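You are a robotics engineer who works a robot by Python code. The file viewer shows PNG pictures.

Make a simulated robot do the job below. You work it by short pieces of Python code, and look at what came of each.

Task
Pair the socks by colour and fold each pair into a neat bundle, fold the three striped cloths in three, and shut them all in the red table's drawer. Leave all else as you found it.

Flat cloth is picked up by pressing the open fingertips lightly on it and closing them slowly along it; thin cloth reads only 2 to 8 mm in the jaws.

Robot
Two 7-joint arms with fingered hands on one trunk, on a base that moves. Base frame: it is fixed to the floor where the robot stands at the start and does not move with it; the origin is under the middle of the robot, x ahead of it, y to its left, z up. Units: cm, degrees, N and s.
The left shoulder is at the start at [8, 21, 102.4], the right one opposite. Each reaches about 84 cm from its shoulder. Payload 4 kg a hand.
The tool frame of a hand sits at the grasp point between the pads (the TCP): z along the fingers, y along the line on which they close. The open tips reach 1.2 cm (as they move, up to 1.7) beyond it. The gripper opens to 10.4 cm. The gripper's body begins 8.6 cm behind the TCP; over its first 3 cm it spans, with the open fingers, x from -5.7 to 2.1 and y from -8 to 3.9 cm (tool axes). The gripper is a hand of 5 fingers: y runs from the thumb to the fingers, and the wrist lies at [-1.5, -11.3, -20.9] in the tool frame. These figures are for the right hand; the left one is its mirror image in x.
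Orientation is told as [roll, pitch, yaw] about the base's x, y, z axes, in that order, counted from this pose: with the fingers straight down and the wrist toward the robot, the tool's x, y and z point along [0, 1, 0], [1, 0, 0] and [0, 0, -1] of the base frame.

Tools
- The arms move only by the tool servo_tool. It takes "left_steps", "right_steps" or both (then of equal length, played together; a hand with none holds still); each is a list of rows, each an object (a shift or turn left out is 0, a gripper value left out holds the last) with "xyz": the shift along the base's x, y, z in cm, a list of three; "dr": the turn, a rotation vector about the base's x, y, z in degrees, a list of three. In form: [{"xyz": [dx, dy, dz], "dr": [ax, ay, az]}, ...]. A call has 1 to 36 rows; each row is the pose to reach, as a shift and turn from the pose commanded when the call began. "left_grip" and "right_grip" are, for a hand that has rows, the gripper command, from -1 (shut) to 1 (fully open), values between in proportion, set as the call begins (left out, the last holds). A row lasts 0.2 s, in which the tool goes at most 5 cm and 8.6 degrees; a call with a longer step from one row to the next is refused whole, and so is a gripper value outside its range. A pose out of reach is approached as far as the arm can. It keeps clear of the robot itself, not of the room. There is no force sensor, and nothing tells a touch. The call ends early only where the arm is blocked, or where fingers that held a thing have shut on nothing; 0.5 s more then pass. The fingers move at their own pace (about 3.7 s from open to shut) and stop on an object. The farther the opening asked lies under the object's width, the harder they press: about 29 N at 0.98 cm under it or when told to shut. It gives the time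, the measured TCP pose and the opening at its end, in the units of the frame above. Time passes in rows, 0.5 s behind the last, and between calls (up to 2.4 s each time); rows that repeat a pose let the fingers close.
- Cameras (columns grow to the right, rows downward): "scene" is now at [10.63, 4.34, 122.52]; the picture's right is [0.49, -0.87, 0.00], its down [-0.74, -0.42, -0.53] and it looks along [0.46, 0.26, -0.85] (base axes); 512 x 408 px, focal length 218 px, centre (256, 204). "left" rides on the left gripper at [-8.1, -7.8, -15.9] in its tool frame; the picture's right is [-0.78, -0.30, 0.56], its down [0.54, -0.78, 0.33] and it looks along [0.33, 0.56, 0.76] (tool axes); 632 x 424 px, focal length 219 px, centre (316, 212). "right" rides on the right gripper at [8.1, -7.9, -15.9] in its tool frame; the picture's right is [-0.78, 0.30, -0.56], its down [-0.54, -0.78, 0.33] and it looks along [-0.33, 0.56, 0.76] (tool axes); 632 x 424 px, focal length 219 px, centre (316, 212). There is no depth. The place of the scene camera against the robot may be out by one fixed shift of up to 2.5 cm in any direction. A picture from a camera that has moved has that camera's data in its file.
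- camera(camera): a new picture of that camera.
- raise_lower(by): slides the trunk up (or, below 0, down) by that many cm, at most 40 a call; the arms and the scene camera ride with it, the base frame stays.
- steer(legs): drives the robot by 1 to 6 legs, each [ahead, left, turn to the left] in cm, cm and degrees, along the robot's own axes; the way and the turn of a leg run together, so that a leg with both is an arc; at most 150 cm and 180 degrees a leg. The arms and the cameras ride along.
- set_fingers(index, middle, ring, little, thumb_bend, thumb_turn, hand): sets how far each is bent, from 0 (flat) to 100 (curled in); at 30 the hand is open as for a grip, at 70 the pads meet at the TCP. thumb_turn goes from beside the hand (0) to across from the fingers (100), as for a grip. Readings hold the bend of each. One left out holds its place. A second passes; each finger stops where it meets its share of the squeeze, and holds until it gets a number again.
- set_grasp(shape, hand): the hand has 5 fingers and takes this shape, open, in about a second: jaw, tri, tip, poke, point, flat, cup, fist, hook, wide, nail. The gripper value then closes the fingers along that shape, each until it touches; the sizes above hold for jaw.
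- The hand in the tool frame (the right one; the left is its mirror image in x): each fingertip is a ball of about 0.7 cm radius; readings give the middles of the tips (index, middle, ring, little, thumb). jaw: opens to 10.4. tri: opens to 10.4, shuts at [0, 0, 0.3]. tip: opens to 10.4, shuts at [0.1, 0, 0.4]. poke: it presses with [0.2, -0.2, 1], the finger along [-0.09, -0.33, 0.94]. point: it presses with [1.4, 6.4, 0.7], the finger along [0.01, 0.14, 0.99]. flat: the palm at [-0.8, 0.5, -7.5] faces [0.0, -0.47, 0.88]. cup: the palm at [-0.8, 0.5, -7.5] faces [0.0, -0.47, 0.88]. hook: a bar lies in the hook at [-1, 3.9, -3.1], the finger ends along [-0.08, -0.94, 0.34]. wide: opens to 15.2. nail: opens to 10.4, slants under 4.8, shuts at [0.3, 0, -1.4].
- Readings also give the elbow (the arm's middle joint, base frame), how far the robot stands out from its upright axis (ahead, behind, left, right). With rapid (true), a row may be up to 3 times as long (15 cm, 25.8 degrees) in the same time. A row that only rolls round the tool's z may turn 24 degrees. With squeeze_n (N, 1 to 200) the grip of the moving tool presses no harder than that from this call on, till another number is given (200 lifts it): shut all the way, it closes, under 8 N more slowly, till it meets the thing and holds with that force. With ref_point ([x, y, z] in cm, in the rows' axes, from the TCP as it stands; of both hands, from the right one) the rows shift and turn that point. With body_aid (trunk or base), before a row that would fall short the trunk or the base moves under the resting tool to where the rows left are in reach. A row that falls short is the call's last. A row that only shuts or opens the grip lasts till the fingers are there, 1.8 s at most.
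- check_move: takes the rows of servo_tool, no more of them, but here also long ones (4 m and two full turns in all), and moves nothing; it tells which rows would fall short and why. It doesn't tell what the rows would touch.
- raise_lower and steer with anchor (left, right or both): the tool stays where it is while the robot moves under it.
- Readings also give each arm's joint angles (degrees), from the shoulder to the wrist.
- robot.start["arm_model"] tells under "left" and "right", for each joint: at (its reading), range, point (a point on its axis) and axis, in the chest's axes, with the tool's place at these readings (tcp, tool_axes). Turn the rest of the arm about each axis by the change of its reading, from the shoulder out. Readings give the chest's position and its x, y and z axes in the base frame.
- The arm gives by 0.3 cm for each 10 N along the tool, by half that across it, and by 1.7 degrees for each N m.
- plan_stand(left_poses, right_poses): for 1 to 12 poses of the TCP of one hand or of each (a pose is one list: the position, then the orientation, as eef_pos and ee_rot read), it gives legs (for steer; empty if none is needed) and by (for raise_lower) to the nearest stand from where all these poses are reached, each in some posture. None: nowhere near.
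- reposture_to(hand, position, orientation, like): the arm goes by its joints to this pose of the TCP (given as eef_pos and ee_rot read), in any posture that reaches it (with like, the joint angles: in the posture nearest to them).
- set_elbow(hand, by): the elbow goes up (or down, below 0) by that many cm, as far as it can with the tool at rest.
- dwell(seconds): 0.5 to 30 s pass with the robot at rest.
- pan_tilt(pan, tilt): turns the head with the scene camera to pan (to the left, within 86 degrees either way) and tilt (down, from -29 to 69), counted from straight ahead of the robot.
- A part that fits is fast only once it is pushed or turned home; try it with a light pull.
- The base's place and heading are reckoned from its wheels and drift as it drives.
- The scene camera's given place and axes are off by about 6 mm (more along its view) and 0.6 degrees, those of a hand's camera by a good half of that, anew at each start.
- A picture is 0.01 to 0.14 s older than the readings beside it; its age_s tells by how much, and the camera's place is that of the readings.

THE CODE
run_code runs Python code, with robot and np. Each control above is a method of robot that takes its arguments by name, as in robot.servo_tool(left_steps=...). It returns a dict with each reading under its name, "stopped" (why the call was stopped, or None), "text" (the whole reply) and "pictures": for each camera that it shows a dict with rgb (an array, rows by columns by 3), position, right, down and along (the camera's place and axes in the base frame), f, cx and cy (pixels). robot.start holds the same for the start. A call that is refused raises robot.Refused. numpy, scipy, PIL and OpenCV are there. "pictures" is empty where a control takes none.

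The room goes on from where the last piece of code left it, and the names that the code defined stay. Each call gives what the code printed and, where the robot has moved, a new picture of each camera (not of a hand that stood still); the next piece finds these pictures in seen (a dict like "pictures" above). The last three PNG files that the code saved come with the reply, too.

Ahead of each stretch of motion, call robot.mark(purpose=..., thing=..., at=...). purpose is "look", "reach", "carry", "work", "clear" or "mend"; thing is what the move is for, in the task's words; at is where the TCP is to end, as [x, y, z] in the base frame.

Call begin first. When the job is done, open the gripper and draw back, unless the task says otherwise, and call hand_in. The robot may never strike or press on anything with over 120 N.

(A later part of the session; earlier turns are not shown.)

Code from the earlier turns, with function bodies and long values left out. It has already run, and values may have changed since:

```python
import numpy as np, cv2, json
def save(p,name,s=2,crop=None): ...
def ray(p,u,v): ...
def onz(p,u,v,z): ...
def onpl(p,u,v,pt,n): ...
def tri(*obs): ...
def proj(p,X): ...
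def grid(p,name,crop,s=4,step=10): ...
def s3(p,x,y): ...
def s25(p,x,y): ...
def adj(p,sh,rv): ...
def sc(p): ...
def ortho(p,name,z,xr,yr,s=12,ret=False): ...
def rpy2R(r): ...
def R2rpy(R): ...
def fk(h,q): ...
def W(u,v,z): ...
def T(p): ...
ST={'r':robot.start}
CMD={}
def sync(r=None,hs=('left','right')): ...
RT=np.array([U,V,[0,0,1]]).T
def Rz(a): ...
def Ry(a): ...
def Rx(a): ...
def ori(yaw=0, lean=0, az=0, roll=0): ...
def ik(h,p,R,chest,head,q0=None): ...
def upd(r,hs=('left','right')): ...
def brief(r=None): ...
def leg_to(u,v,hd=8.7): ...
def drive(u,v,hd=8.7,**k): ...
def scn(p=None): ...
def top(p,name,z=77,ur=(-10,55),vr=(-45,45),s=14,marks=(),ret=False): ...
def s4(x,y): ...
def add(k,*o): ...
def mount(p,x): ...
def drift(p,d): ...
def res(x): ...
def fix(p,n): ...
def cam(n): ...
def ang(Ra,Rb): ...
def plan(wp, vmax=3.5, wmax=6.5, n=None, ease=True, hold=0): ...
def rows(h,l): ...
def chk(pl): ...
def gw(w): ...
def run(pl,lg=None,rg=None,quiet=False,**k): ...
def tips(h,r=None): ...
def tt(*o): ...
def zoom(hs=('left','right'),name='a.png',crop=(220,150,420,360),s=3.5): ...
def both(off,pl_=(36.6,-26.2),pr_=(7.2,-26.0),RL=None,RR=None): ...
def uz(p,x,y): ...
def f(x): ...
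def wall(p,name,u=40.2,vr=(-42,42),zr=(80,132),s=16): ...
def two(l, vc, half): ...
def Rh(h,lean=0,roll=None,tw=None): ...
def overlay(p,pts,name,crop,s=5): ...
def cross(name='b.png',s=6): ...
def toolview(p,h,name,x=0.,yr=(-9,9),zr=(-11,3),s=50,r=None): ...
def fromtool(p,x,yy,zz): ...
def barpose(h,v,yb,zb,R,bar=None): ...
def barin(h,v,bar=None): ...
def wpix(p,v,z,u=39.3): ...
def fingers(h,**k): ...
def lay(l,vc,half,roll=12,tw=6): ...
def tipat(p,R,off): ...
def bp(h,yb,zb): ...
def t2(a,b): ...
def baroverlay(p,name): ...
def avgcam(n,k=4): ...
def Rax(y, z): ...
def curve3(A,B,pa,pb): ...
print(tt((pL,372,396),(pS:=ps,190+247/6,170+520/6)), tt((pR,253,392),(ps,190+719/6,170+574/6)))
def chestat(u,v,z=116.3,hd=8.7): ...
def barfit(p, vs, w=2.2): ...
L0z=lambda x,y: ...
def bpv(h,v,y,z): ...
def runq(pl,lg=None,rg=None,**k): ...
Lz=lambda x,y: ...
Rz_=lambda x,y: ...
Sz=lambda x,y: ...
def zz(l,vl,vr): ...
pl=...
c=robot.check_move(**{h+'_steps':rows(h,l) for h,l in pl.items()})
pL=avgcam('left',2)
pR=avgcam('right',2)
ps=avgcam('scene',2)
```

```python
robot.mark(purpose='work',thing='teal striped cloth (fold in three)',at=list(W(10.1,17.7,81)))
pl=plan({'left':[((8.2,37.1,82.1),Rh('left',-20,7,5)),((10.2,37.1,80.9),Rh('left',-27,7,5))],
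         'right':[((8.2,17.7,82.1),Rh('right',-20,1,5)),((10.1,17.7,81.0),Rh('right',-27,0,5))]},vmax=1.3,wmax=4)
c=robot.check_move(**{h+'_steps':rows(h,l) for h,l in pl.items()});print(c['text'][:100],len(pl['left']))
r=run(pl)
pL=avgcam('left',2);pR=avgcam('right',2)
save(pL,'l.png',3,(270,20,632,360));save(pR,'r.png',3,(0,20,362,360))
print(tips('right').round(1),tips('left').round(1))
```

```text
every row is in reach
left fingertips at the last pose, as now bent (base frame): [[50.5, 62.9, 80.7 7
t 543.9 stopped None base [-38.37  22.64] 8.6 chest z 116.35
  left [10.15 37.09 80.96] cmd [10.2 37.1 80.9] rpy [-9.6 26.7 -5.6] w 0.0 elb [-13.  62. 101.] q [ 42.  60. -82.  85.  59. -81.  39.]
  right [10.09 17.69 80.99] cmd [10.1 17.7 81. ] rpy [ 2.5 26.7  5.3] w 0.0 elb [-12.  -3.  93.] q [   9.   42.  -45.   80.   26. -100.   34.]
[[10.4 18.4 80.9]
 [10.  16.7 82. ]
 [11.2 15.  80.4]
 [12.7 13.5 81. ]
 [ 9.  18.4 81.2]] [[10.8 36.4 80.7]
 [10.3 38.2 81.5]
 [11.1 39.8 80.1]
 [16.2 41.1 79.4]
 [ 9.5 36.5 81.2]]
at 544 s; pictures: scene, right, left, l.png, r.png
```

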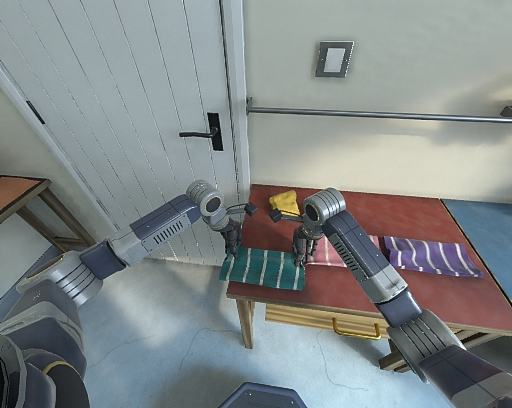

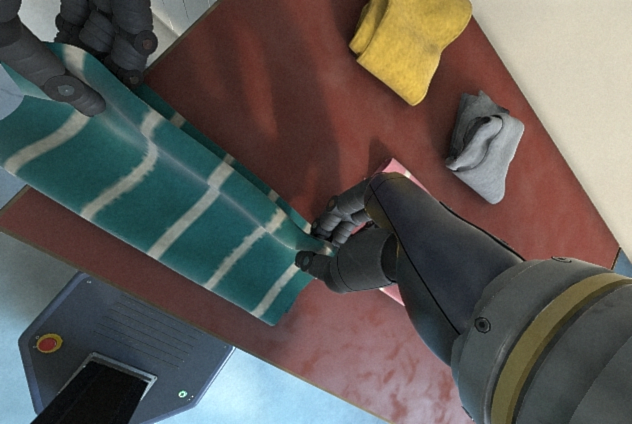

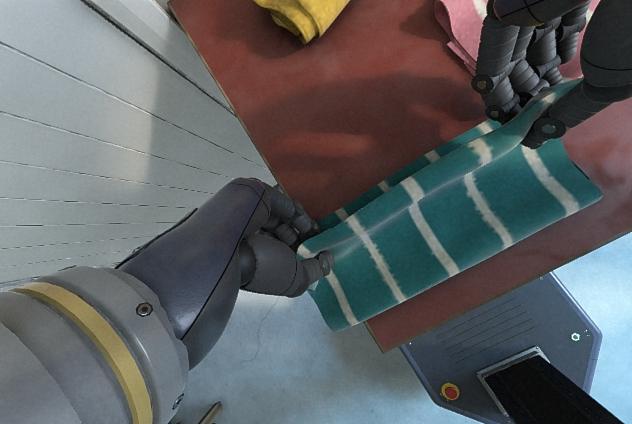

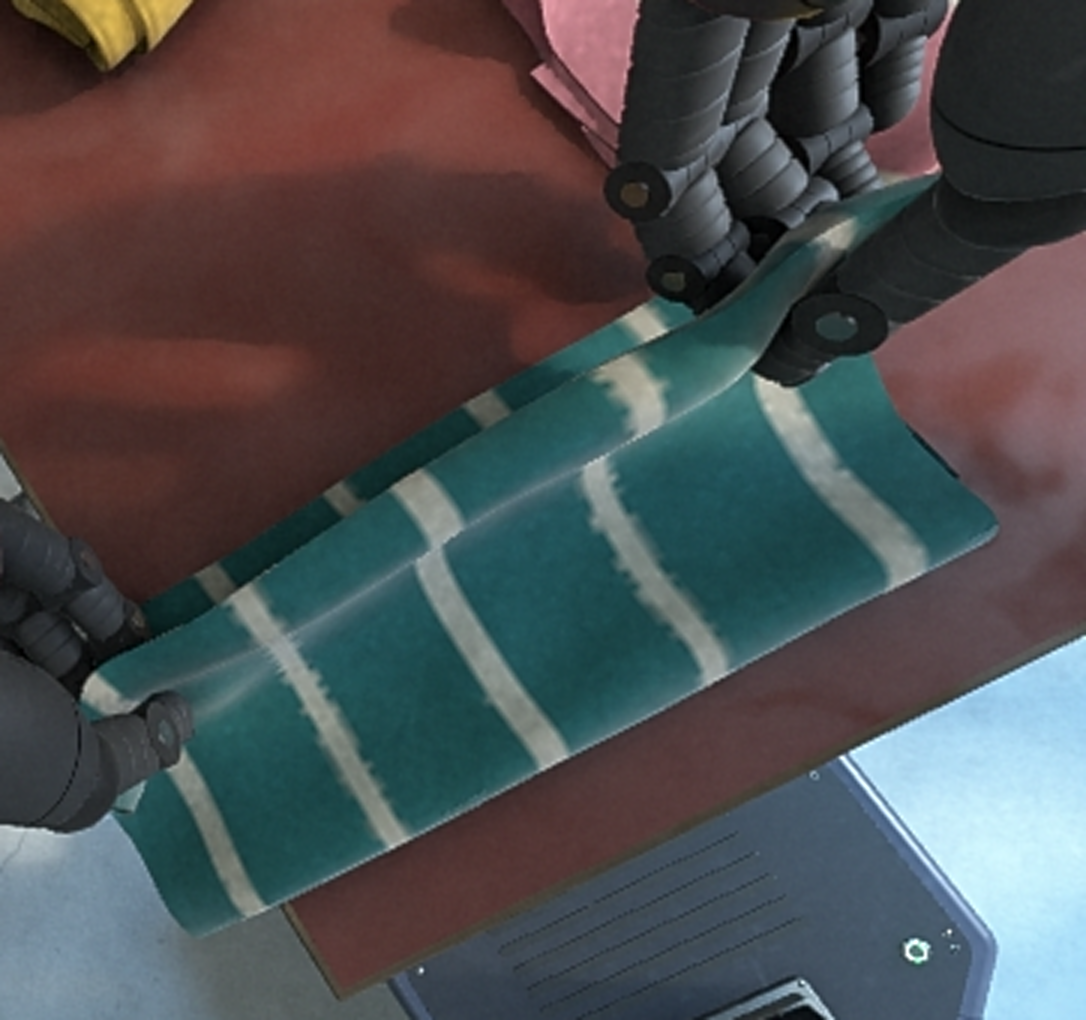

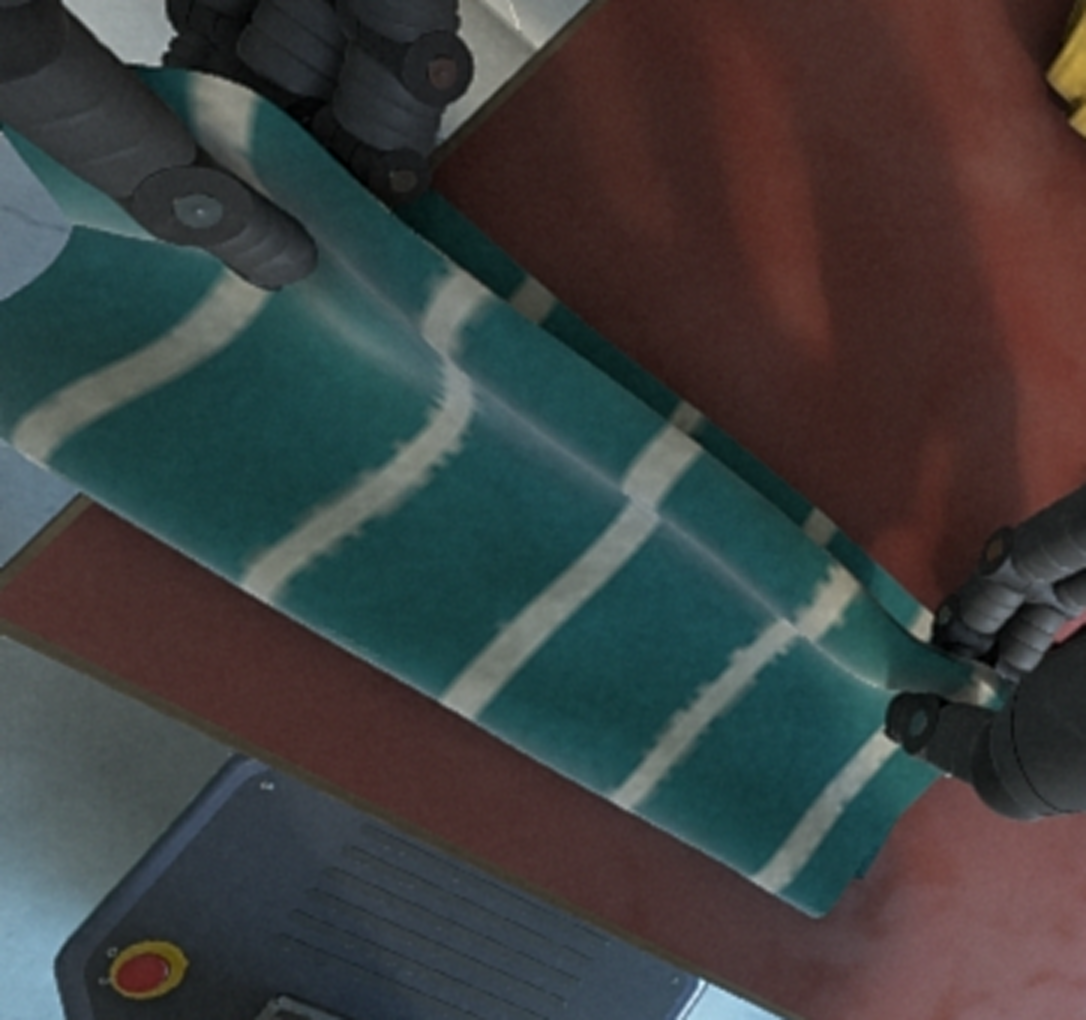

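```python
robot.mark(purpose='clear',thing='teal striped cloth',at=list(W(12,17,92)))
pl=plan({'left':[((11.6,37.1,81.3),Rh('left',-26,7,5)),((13.4,37.1,81.6),Rh('left',-22,7,5))],
         'right':[((11.5,17.7,81.6),Rh('right',-26,0,5)),((13.3,17.7,82.0),Rh('right',-22,0,5))]},n=7)
run(pl,gw(3.4),gw(3.4),quiet=True)
pl=plan({'left':[((14.8,37.3,84.5),Rh('left',-15,7,5)),((11,39,92),Rh('left',3,6,5))],
         'right':[((14.7,17.5,85),Rh('right',-15,2,5)),((11,14,92),Rh('right',3,4,5))]},vmax=2.6)
r=run(pl)
pL=avgcam('left',2);pR=avgcam('right',2);ps=avgcam('scene',2)
save(pL,'l.png',3,(270,80,632,420));save(pR,'r.png',3,(0,80,362,420));top(ps,'a.png',78.5,(-6,36),(-10,48),17)
```

```text
t 547.9 stopped None base [-38.37  22.64] 8.6 chest z 116.33
  left [10.9  38.92 92.04] cmd [11. 39. 92.] rpy [-5.9 -3.1 -4.8] w 3.37 elb [-18.  67. 102.] q [ 57.  62. -81. 114.  42. -76.  47.]
  right [11.01 13.96 92.  ] cmd [11. 14. 92.] rpy [ 3.9 -3.1  4.9] w 3.53 elb [-16.  -6.  91.] q [ 22.  36. -48. 112.  13. -96.  32.]
at 548 s; pictures: scene, right, left, l.png, r.png, a.png
```

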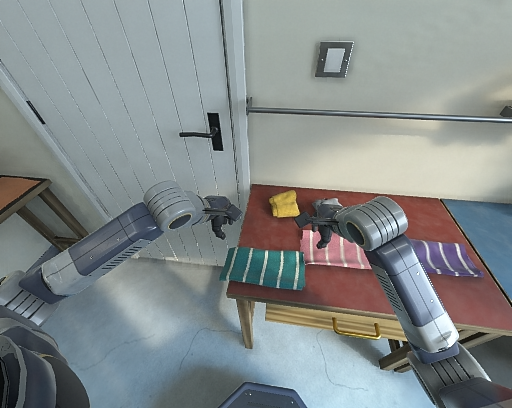

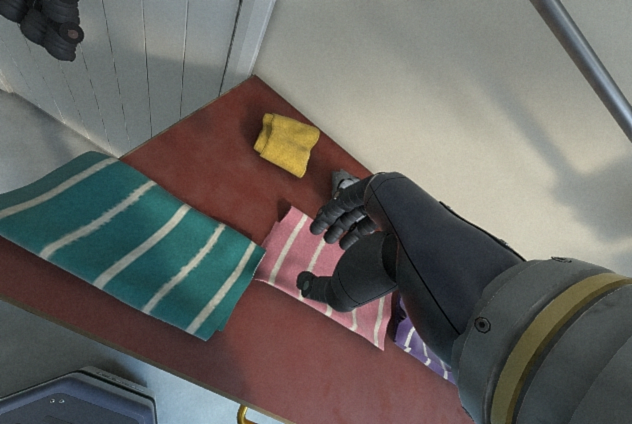

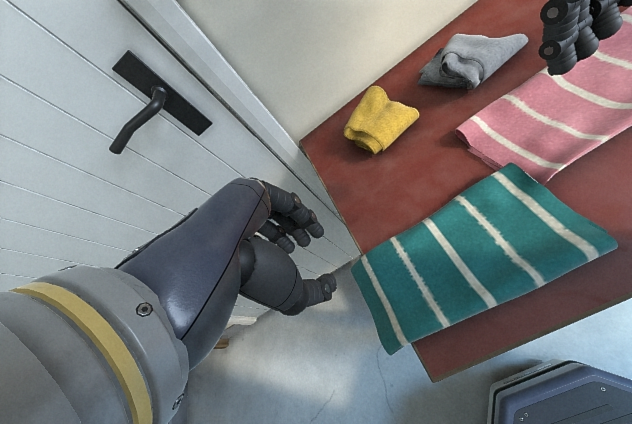

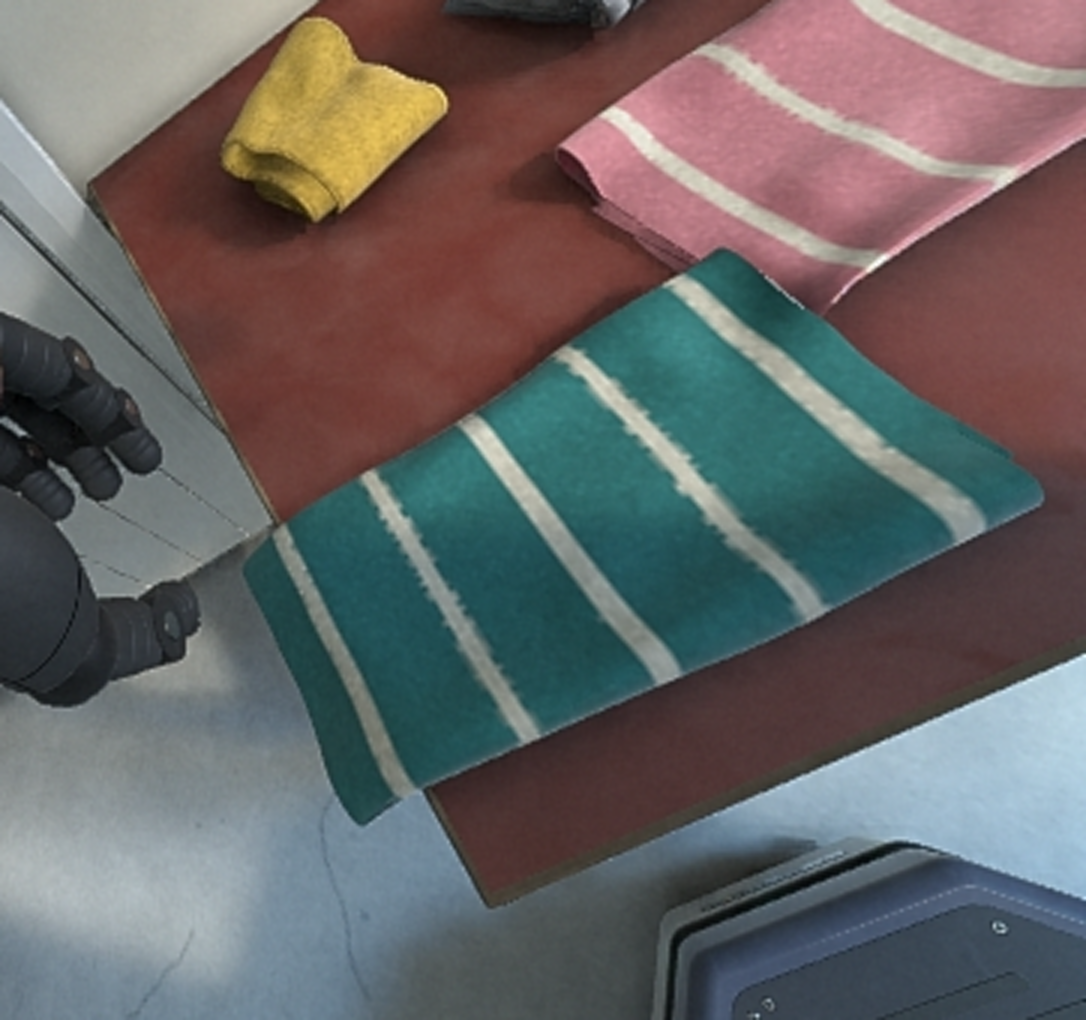

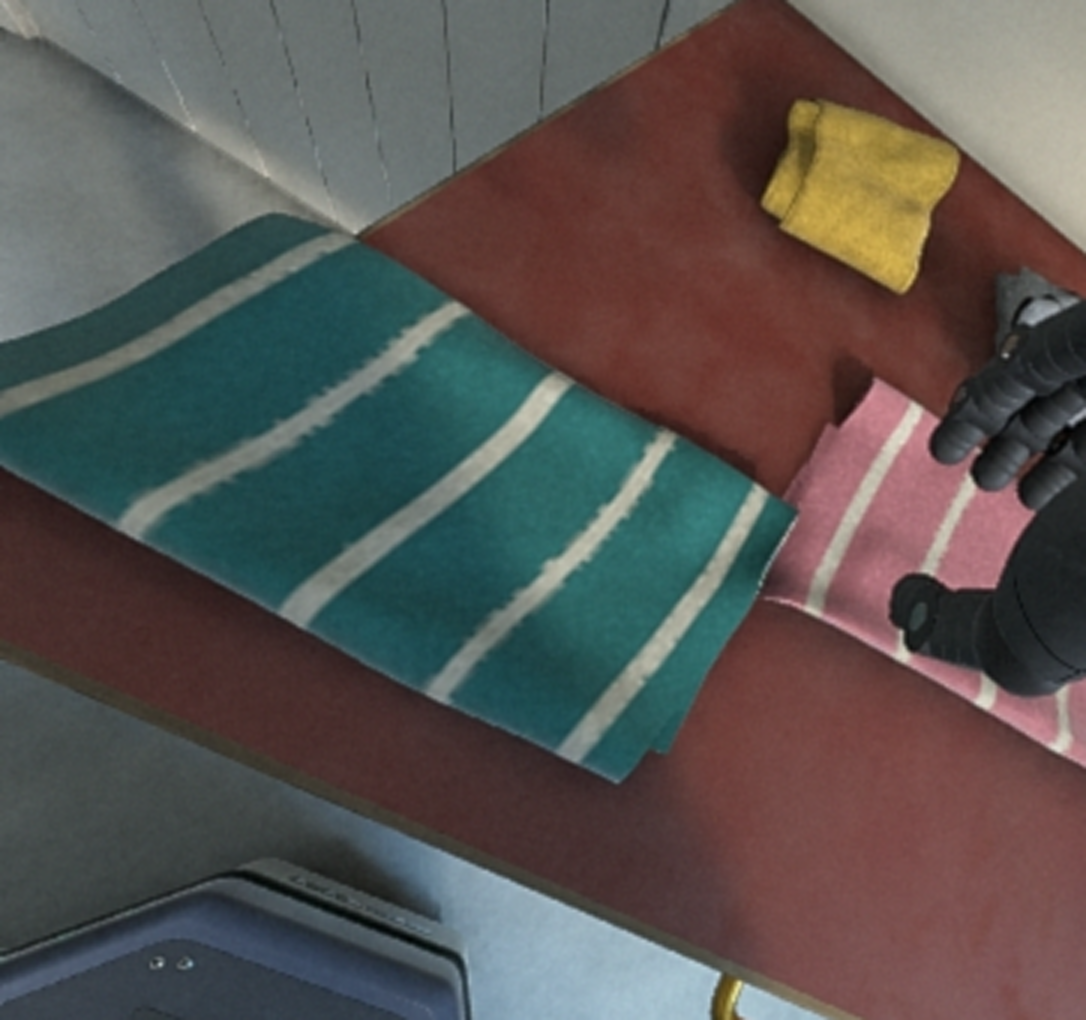

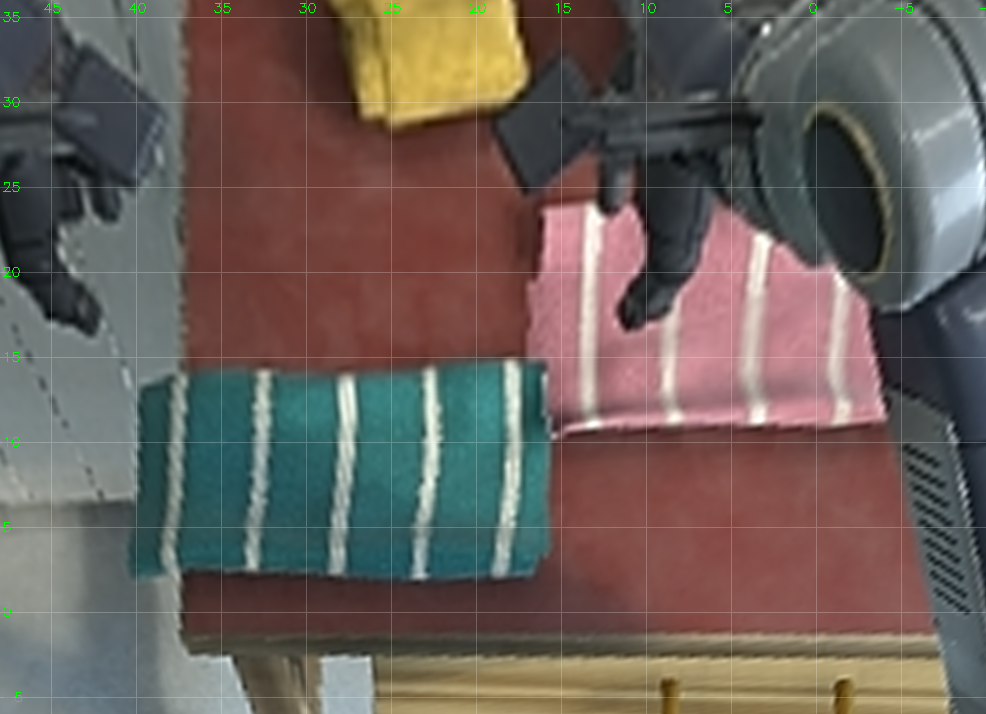

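```python
def campose(p,h,pos,R):
    r=ST['r'];P=np.array(r[h+'_eef_pos']);Rc=rpy2R(r[h+'_ee_rot']);M=R@Rc.T
    q=dict(p);q['position']=W(*pos)+M@(p['position']-P)
    for k in('right','down','along'): q[k]=M@p[k]
    return q
oL=campose(pL,'left',(10.15,37.09,80.96),Rh('left',-27,7,5));oR=campose(pR,'right',(10.09,17.69,80.99),Rh('right',-27,0,5))
for nm,a,b in[('collar L',(477,373),(90,354)),('collar R',(542,348),(159,378)),('col L',(485,378),(93,360)),('col R',(538,357),(151,381)),('estop',(450,392),(48,343))]:
    x,e=tt((oL,*a),(oR,*b));print(nm,(x-[-38.37,22.64,0]).round(1),e)
save(ps,'s.png',5,(220,280,460,400))
print(ST['r']['stands out'])
print('handle post L top',tt((pR,243,405),(ps,336,319)))
```

```text
collar L [-3.6  8.4 29.4] [0.39, 0.39]
collar R [ -7.2 -10.2  24.5] [0.28, 0.28]
col L [-10.1   7.3  22.8] [0.02, 0.02]
col R [-18.9 -10.9  11.4] [0.39, 0.39]
estop [-9.1 18.3 24.2] [0.2, 0.2]
[55.0, 27.0, 52.0, 35.0]
handle post L top (array([-1.75,  6.39, 70.82]), [0.48, 0.48])
at 548 s; pictures: s.png
```

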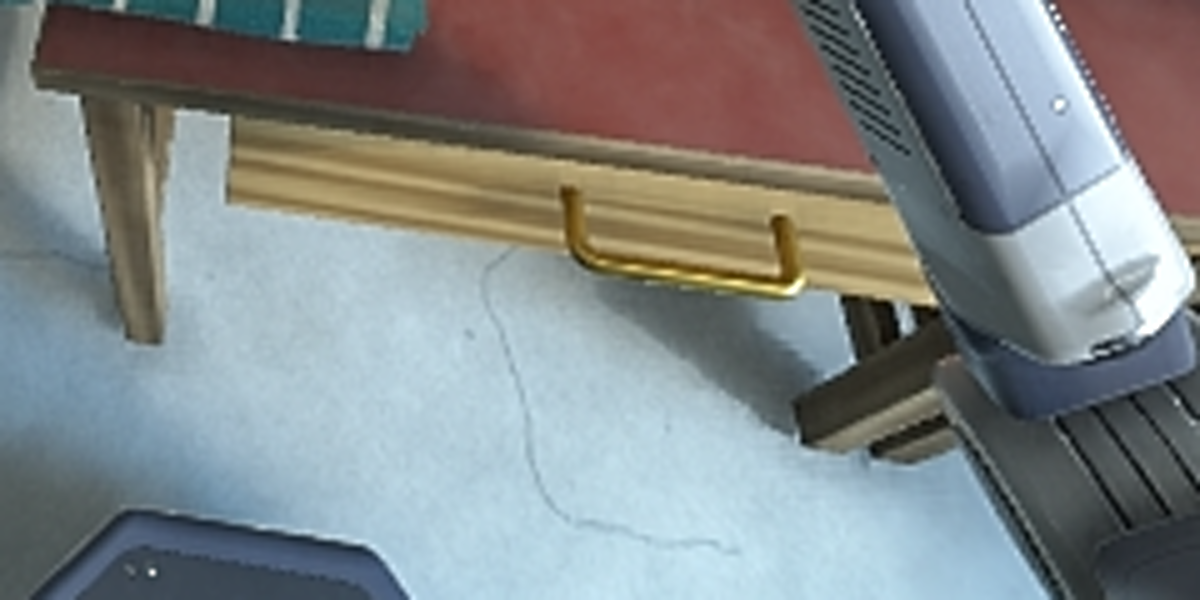

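```python
wall(ps,'a.png',-0.5,(-32,32),(48,80),15)
for bu,bv in[(-48,18),(-50,14)]:
    q=None
    for u in(-10,-4.5,-15,-25,-36):
        q,e,pts=ik('right',W(u,1.8,67.5),Rh('right',45,0,0),chestat(bu,bv),8.7,q);print(bu,bv,u,q.round(0),round(e,2),T(pts[3]).round(0))
# handle from earlier scene pictures at other stands
print([ (k,T(globals()[k]['position']).round(0)) for k in ('S1','S2','S4','S5','S6','S8','S9','pS','pS0','ps2')])
wall(pS,'b.png',-0.5,(-32,32),(48,80),15)
```

```text
-48 18 -10 [ -69.  -33.   11.   82. -100.  -59.  133.] 0.0 [-46. -20.  92.]
-48 18 -4.5 [ -72.  -28.   23.   78. -101.  -49.  132.] 0.0 [-45. -18.  91.]
-48 18 -15 [ -66.  -36.    1.   83. -101.  -66.  134.] 0.0 [-48. -21.  93.]
-48 18 -25 [ -59.  -41.  -18.   81. -105.  -81.  136.] 0.0 [-50. -22.  95.]
-48 18 -36 [ -48.  -44.  -37.   72. -110.  -96.  141.] 0.0 [-54. -20.  96.]
-50 14 -10 [ -57.  -25.    7.   79. -106.  -52.  129.] 0.0 [-50. -19.  90.]
-50 14 -4.5 [ -57.  -18.   17.   75. -110.  -42.  129.] 0.0 [-48. -16.  88.]
-50 14 -15 [ -53.  -30.   -3.   81. -107.  -59.  130.] 0.0 [-52. -20.  91.]
-50 14 -25 [ -49.  -37.  -20.   81. -109.  -75.  132.] 0.0 [-54. -22.  93.]
-50 14 -36 [ -40.  -41.  -38.   73. -114.  -90.  137.] 0.0 [-57. -22.  95.]
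[('S1', array([-33., -15., 130.])), ('S2', array([-13., -15., 139.])), ('S4', array([-13., -14., 138.])), ('S5', array([-14.,   4., 139.])), ('S6', array([-24., -23., 139.])), ('S8', array([-23., -23., 139.])), ('S9', array([-24., -23., 139.])), ('pS', array([-23.,   3., 138.])), ('pS0', array([-26.,  25., 139.])), ('ps2', array([-24., -23., 138.]))]
at 548 s; pictures: a.png, b.png
```

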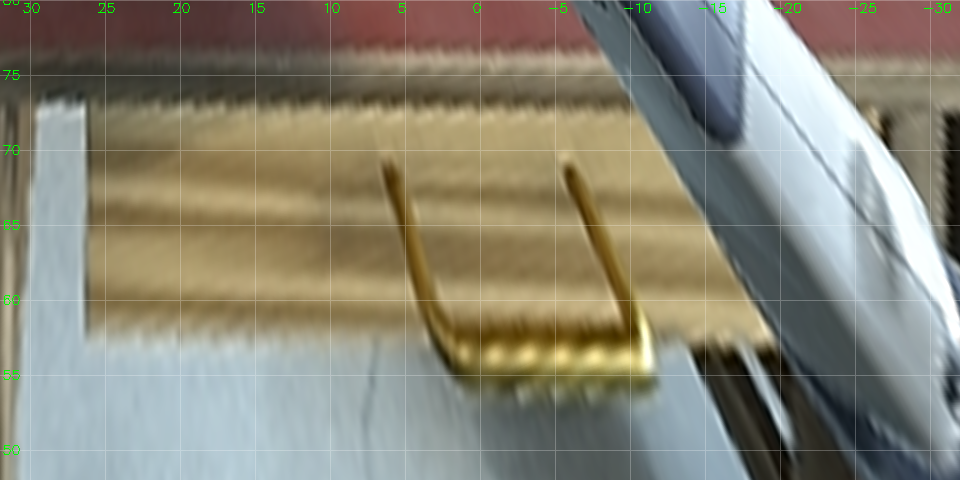

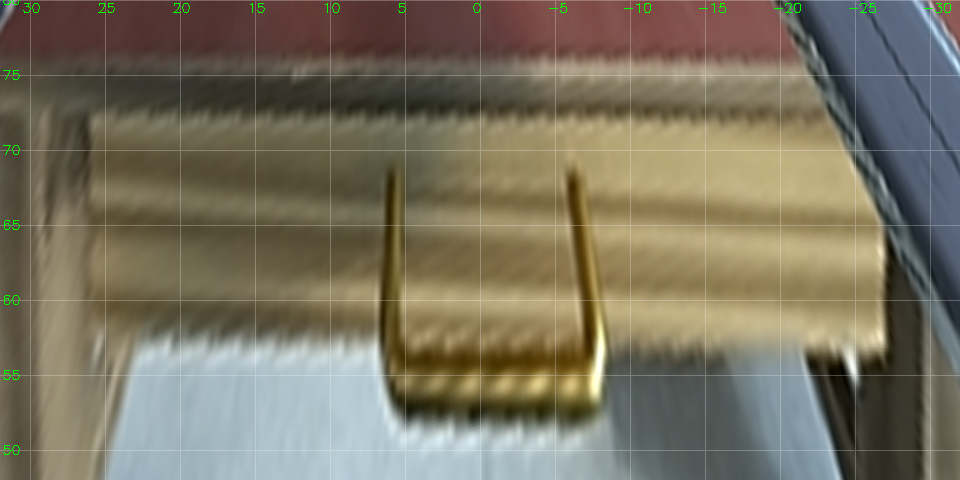

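```python
robot.mark(purpose='reach',thing="red table's drawer handle",at=list(W(-4.5,1.8,68)))
r=drive(-49,17);sync(r);brief(r)
RD=Rh('right',48,0,0)
pl=plan({'right':[((-7,4,84),Rh('right',28,2,2)),((-11,1.8,74),RD)]},vmax=3,wmax=6)
c=robot.check_move(right_steps=rows('right',pl['right']));print(c['text'][:500],len(pl['right']))
pl2=plan({'right':[((-7,4,84),Rh('right',28,2,2)),((-11,1.8,74),RD),((-4.3,1.8,68),RD),((-36,1.8,68),RD)]},vmax=3.5,wmax=6.5)
c=robot.check_move(right_steps=rows('right',pl2['right']));print(c['text'][:900],len(pl2['right']))
```

```text
t 549.7 stopped None base [-48.74  16.77] 8.9 chest z 116.33
  left [ 0.21 33.4  92.07] cmd [ 0.21 33.4  92.07] rpy [-5.8 -2.9 -4.7] w 3.37 elb [-28.  61. 102.] q [ 57.  62. -81. 114.  42. -76.  47.]
  right [ 0.36  8.37 91.98] cmd [ 0.36  8.37 91.98] rpy [ 3.9 -3.   5. ] w 3.53 elb [-26. -12.  91.] q [ 22.  36. -48. 112.  13. -96.  32.]
every row is in reach
right fingertips at the last pose, as now bent (base frame): [[35.8, 26.2, 75.5], [36.1, 24.6, 75.5], [36.1, 22.9, 75.8], [35.6, 21.4, 76.8], [32.5, 25.1, 71.9]] 10
every row is in reach
right fingertips at the last pose, as now bent (base frame): [[11.1, 22.5, 69.5], [11.4, 20.8, 69.5], [11.4, 19.1, 69.8], [10.8, 17.6, 70.8], [7.8, 21.3, 65.9]] 21
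at 550 s; pictures: scene, right, left
```

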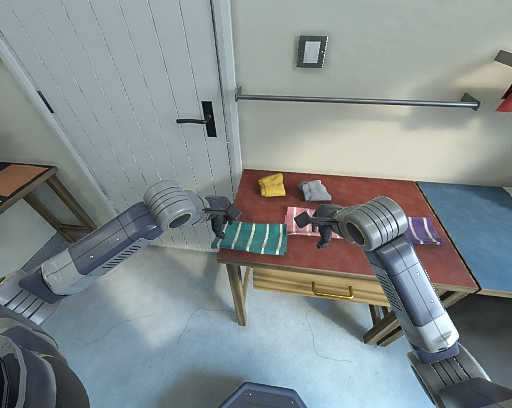

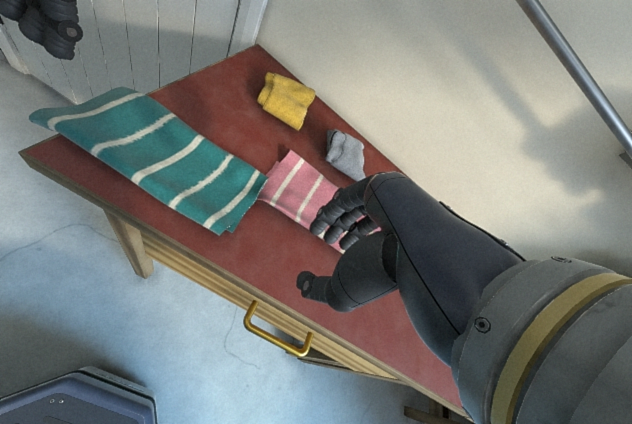

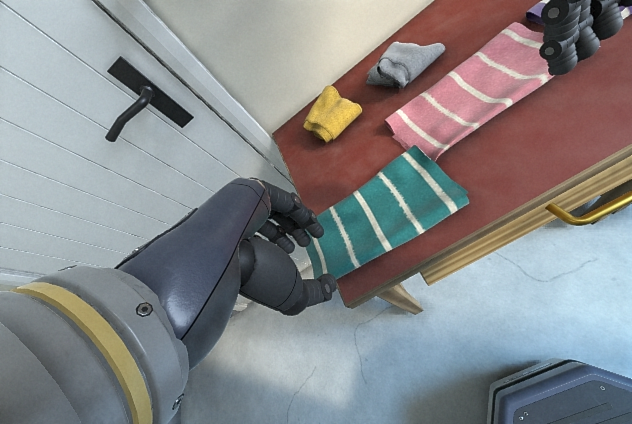

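```python
pR0=avgcam('right',2);pL0=avgcam('left',2);pS0=avgcam('scene',2)
r=run(pl,rg=gw(4.0))
pR=avgcam('right',2)
save(pR0,'a.png',6,(220,270,340,380));save(pL0,'b.png',6,(510,160,632,250));save(pR,'r.png',3,(100,120,420,400))
```

```text
t 552.3 stopped None base [-48.75  16.78] 8.9 chest z 116.37
  left [ 0.19 33.42 92.08] cmd [ 0.21 33.4  92.07] rpy [-5.9 -2.9 -4.7] w 3.37 elb [-28.  61. 102.] q [ 57.  62. -81. 114.  42. -76.  47.]
  right [-11.04   1.76  74.02] cmd [-11.    1.8  74. ] rpy [  0.1 -48.2  -0. ] w 3.99 elb [-61.  -2.  94.] q [  8. -38. -11.  95.   2.  28.  -8.]
at 552 s; pictures: scene, right, a.png, b.png, r.png
```

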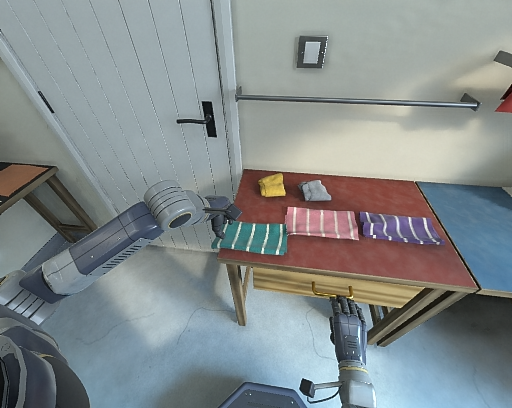

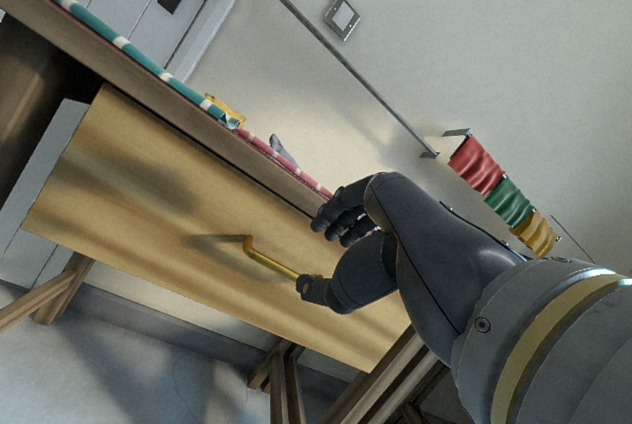

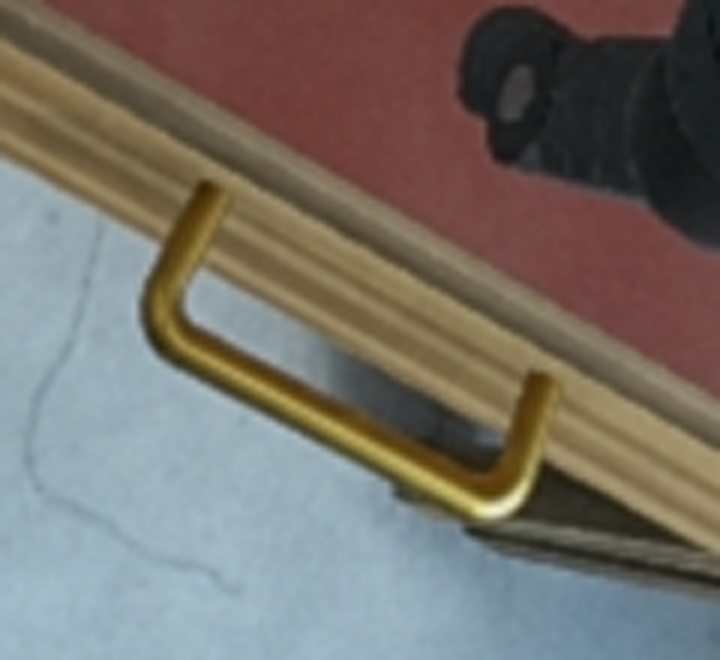

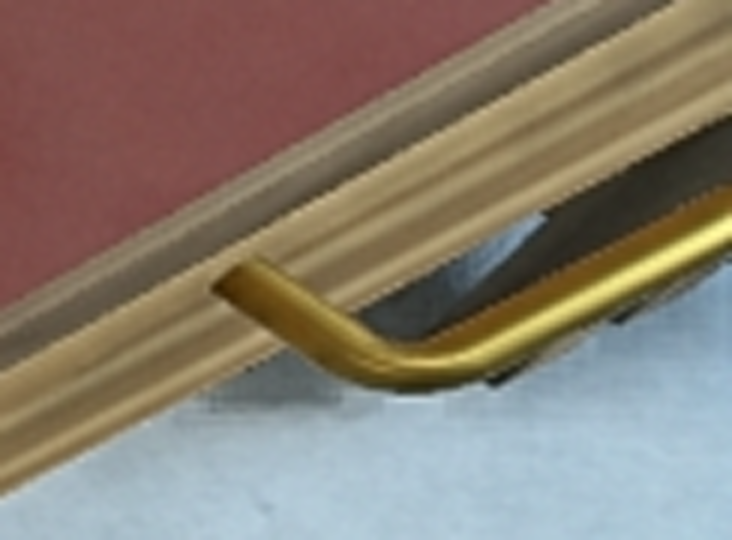

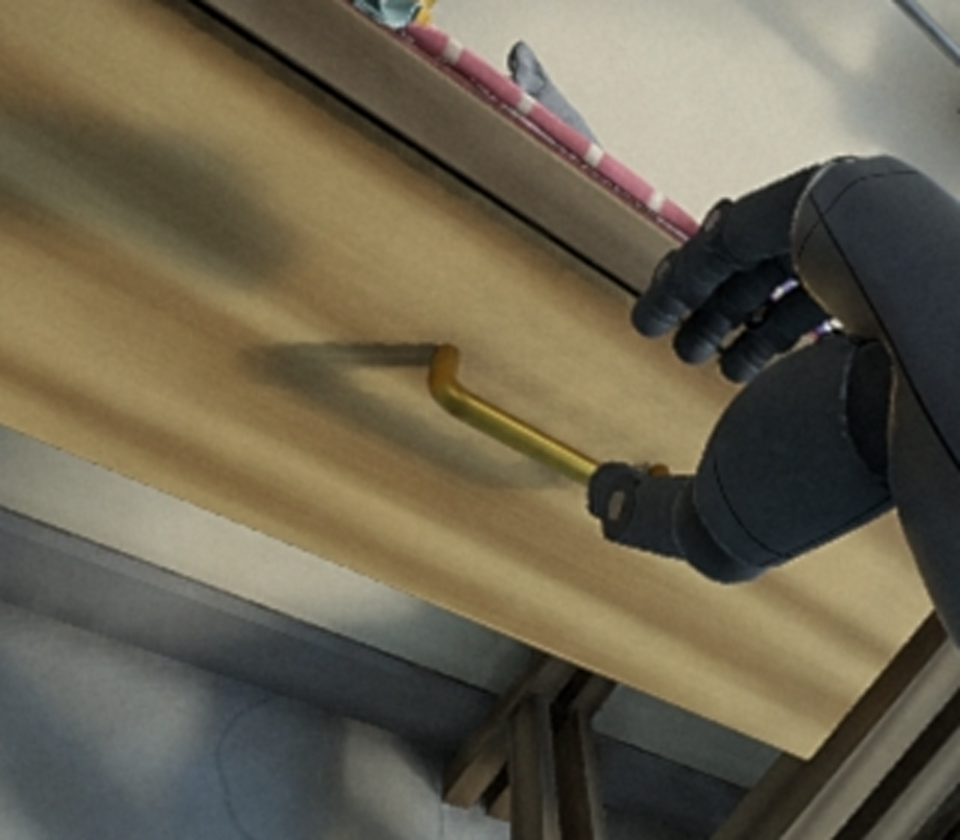

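```python
A_=lambda x,y:(220+(x+.5)/6-.5,270+(y+.5)/6-.5);B_=lambda x,y:(510+(x+.5)/6-.5,160+(y+.5)/6-.5);C_=lambda x,y:(100+(x+.5)/3-.5,120+(y+.5)/3-.5)
print('post L root',tt((pR0,*A_(213,190)),(pL0,*B_(232,273)),(pR,*C_(446,356))))
print('post R root',tt((pR0,*A_(544,380)),(pR,*C_(657,474))))
def line2(p,a,b):
    c=T(p['position']);o=[]
    for q in(a,b):
        d=ray(p,*q);d=d[1] if isinstance(d,tuple) else d;o.append(RT.T@d)
    n=np.cross(*o);n/=np.linalg.norm(n);return n,n@c
Ls=[line2(pR0,A_(200,365),A_(450,488)),line2(pL0,B_(480,350),B_(720,230)),line2(pR,C_(470,408),C_(585,468))]
for v in(4,0,-4):
    M=np.array([[n[0],n[2]] for n,d in Ls]);b=np.array([d-n[1]*v for n,d in Ls]);s=np.linalg.lstsq(M,b,rcond=None)[0];print(v,s.round(2),(M@s-b).round(2))
wall(pR,'a.png',0,(-32,32),(48,82),15)
```

```text
post L root (array([-0.15,  5.79, 68.07]), [0.06, 0.05, 0.09])
post R root (array([-0.25, -6.08, 68.16]), [0.03, 0.03])
4 [-4.07 68.27] [-0.07  0.07 -0.  ]
0 [-4.06 68.32] [ 0.01 -0.01  0.  ]
-4 [-4.04 68.37] [ 0.09 -0.1   0.  ]
at 552 s; pictures: a.png
```

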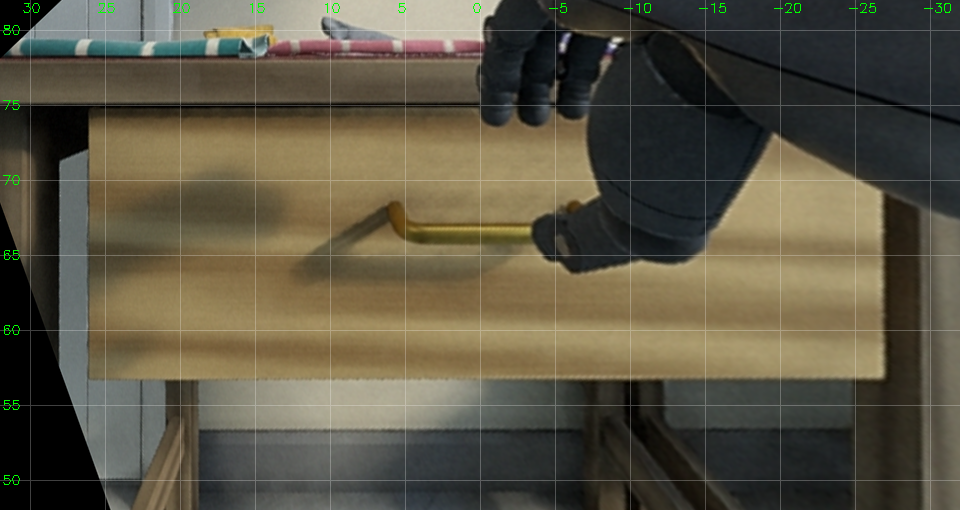

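```python
HB=[-4.05,68.2]
hp=lambda y,z,du=0:barpose('right',1.7,y,z,RD,bar=[HB[0]+du,HB[1]])
pl=plan({'right':[hp(0,3),hp(0,-1.1)]},vmax=1.6)
r=run(pl,rg=gw(3.0),quiet=True)
r=run({'right':[CMD['right']]*6},rg=-1)
print(r['right_fingertips'],r['right_bend'])
robot.mark(purpose='work',thing="red table's drawer (open)",at=list(W(*hp(0,-1.1,-30)[0])))
r=runq(plan({'right':[hp(0,-1.1,-4)]},n=8))
print(r['right_fingertips'],r['right_bend'])
pR=cam('right');save(pR,'r.png',2)
```

```text
t 557.3 stopped None base [-48.74  16.78] 8.9 chest z 116.37
  left [ 0.24 33.41 92.07] cmd [ 0.21 33.4  92.07] rpy [-5.9 -2.9 -4.7] w 3.37 elb [-28.  61. 102.] q [ 57.  62. -81. 114.  42. -76.  47.]
  right [-3.14  1.71 67.25] cmd [-3.23  1.7  67.46] rpy [ -0.6 -47.8   0.8] w 0.07 elb [-52.  -2.  88.] q [ 12. -18. -15.  73.   4.  30.  -9.]
[[0.51, 0.27, 0.33], [-0.73, 0.14, 0.3], [-2.67, 0.51, -0.14], [-4.26, 0.98, -1.21], [0.1, -0.54, 0.11]] [71.0, 72.0, 71.0, 69.0, 69.0, 100.0]
t 559.4 stopped None base [-48.75  16.78] 8.9 chest z 116.37
  left [ 0.27 33.42 92.04] cmd [ 0.21 33.4  92.07] rpy [-5.9 -2.9 -4.7] w 3.37 elb [-28.  61. 102.] q [ 57.  62. -81. 114.  42. -76.  47.]
  right [-6.87  1.73 67.24] cmd [-7.23  1.7  67.46] rpy [ -0.7 -47.9   1. ] w 0.03 elb [-55.  -2.  90.] q [ 10. -24. -12.  76.   3.  34.  -8.]
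[[0.52, 0.34, 0.23], [-0.73, 0.14, 0.3], [-2.65, 0.57, -0.06], [-4.26, 0.98, -1.21], [0.08, -0.46, 0.09]] [71.0, 72.0, 71.0, 69.0, 69.0, 100.0]
at 559 s; pictures: scene, right, r.png
```

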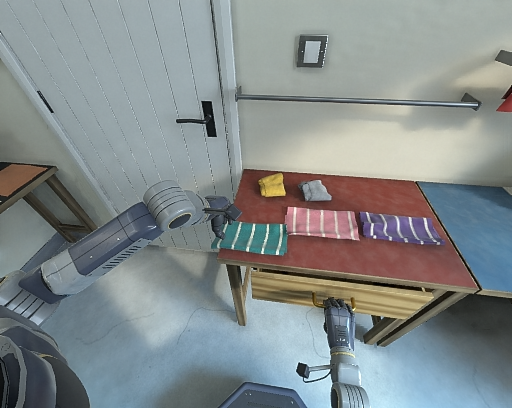

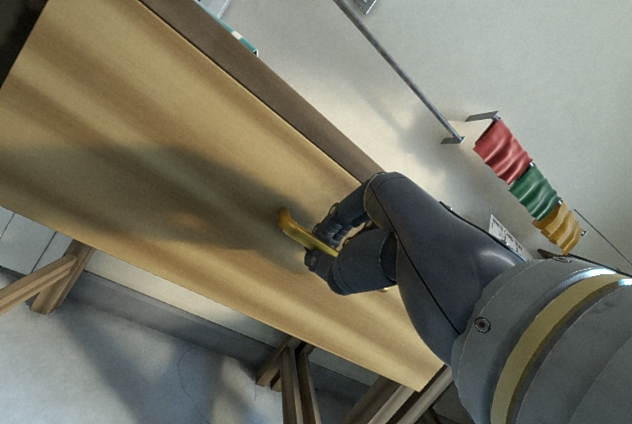

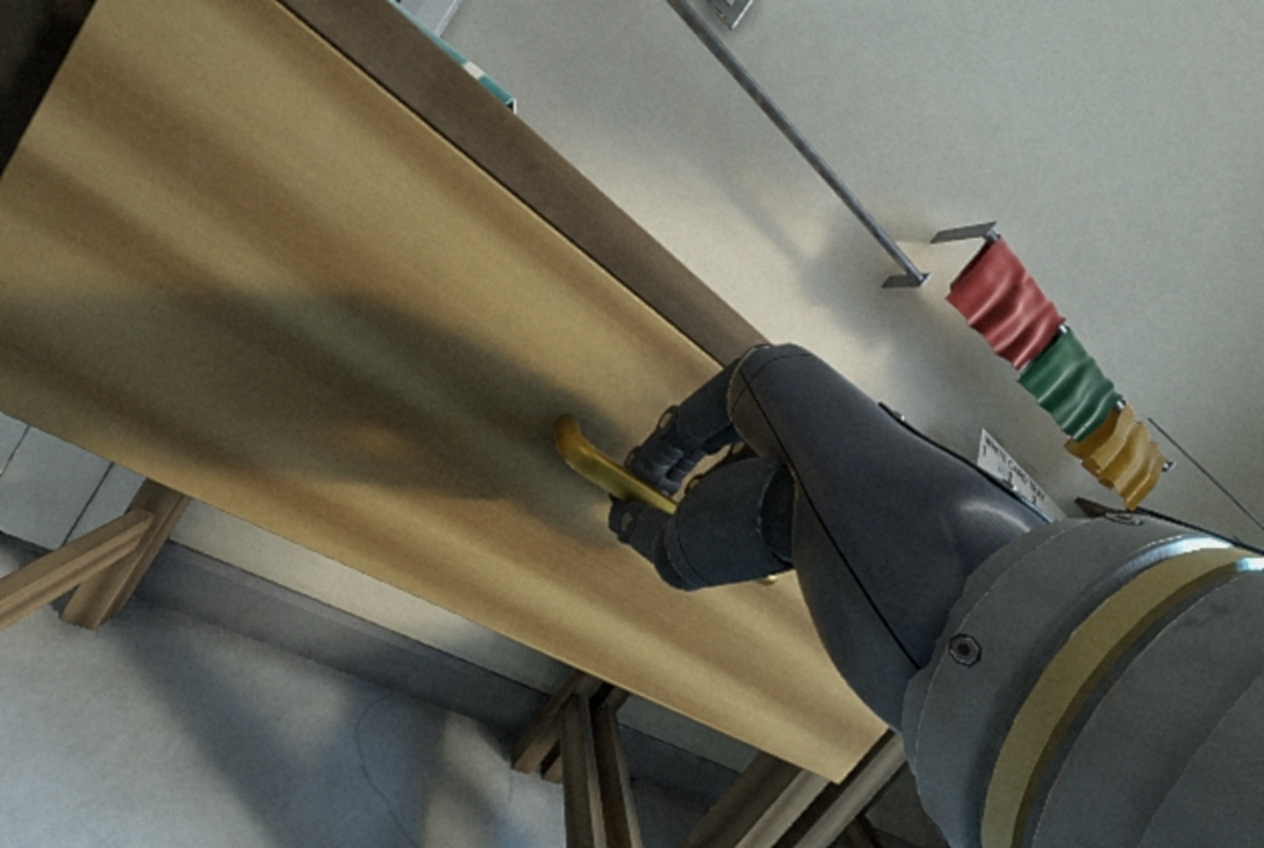

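```python
r=runq(plan({'right':[hp(0,-1.1,-24)]},vmax=1.8))
ps=avgcam('scene',2);save(ps,'s.png',3.5,(200,190,500,408));pL=avgcam('left',2);save(pL,'l.png',2)
```

```text
t 562.5 stopped None base [-48.75  16.78] 8.9 chest z 116.37
  left [ 0.26 33.47 92.03] cmd [ 0.21 33.4  92.07] rpy [-5.9 -2.9 -4.7] w 3.37 elb [-28.  61. 102.] q [ 57.  62. -81. 114.  42. -76.  47.]
  right [-26.74   1.88  67.27] cmd [-27.23   1.7   67.46] rpy [ -0.7 -47.9   1.3] w 0.0 elb [-65.  -3.  99.] q [  4. -50.  -7.  76.   0.  59.  -6.]
at 563 s; pictures: scene, right, s.png, l.png
```

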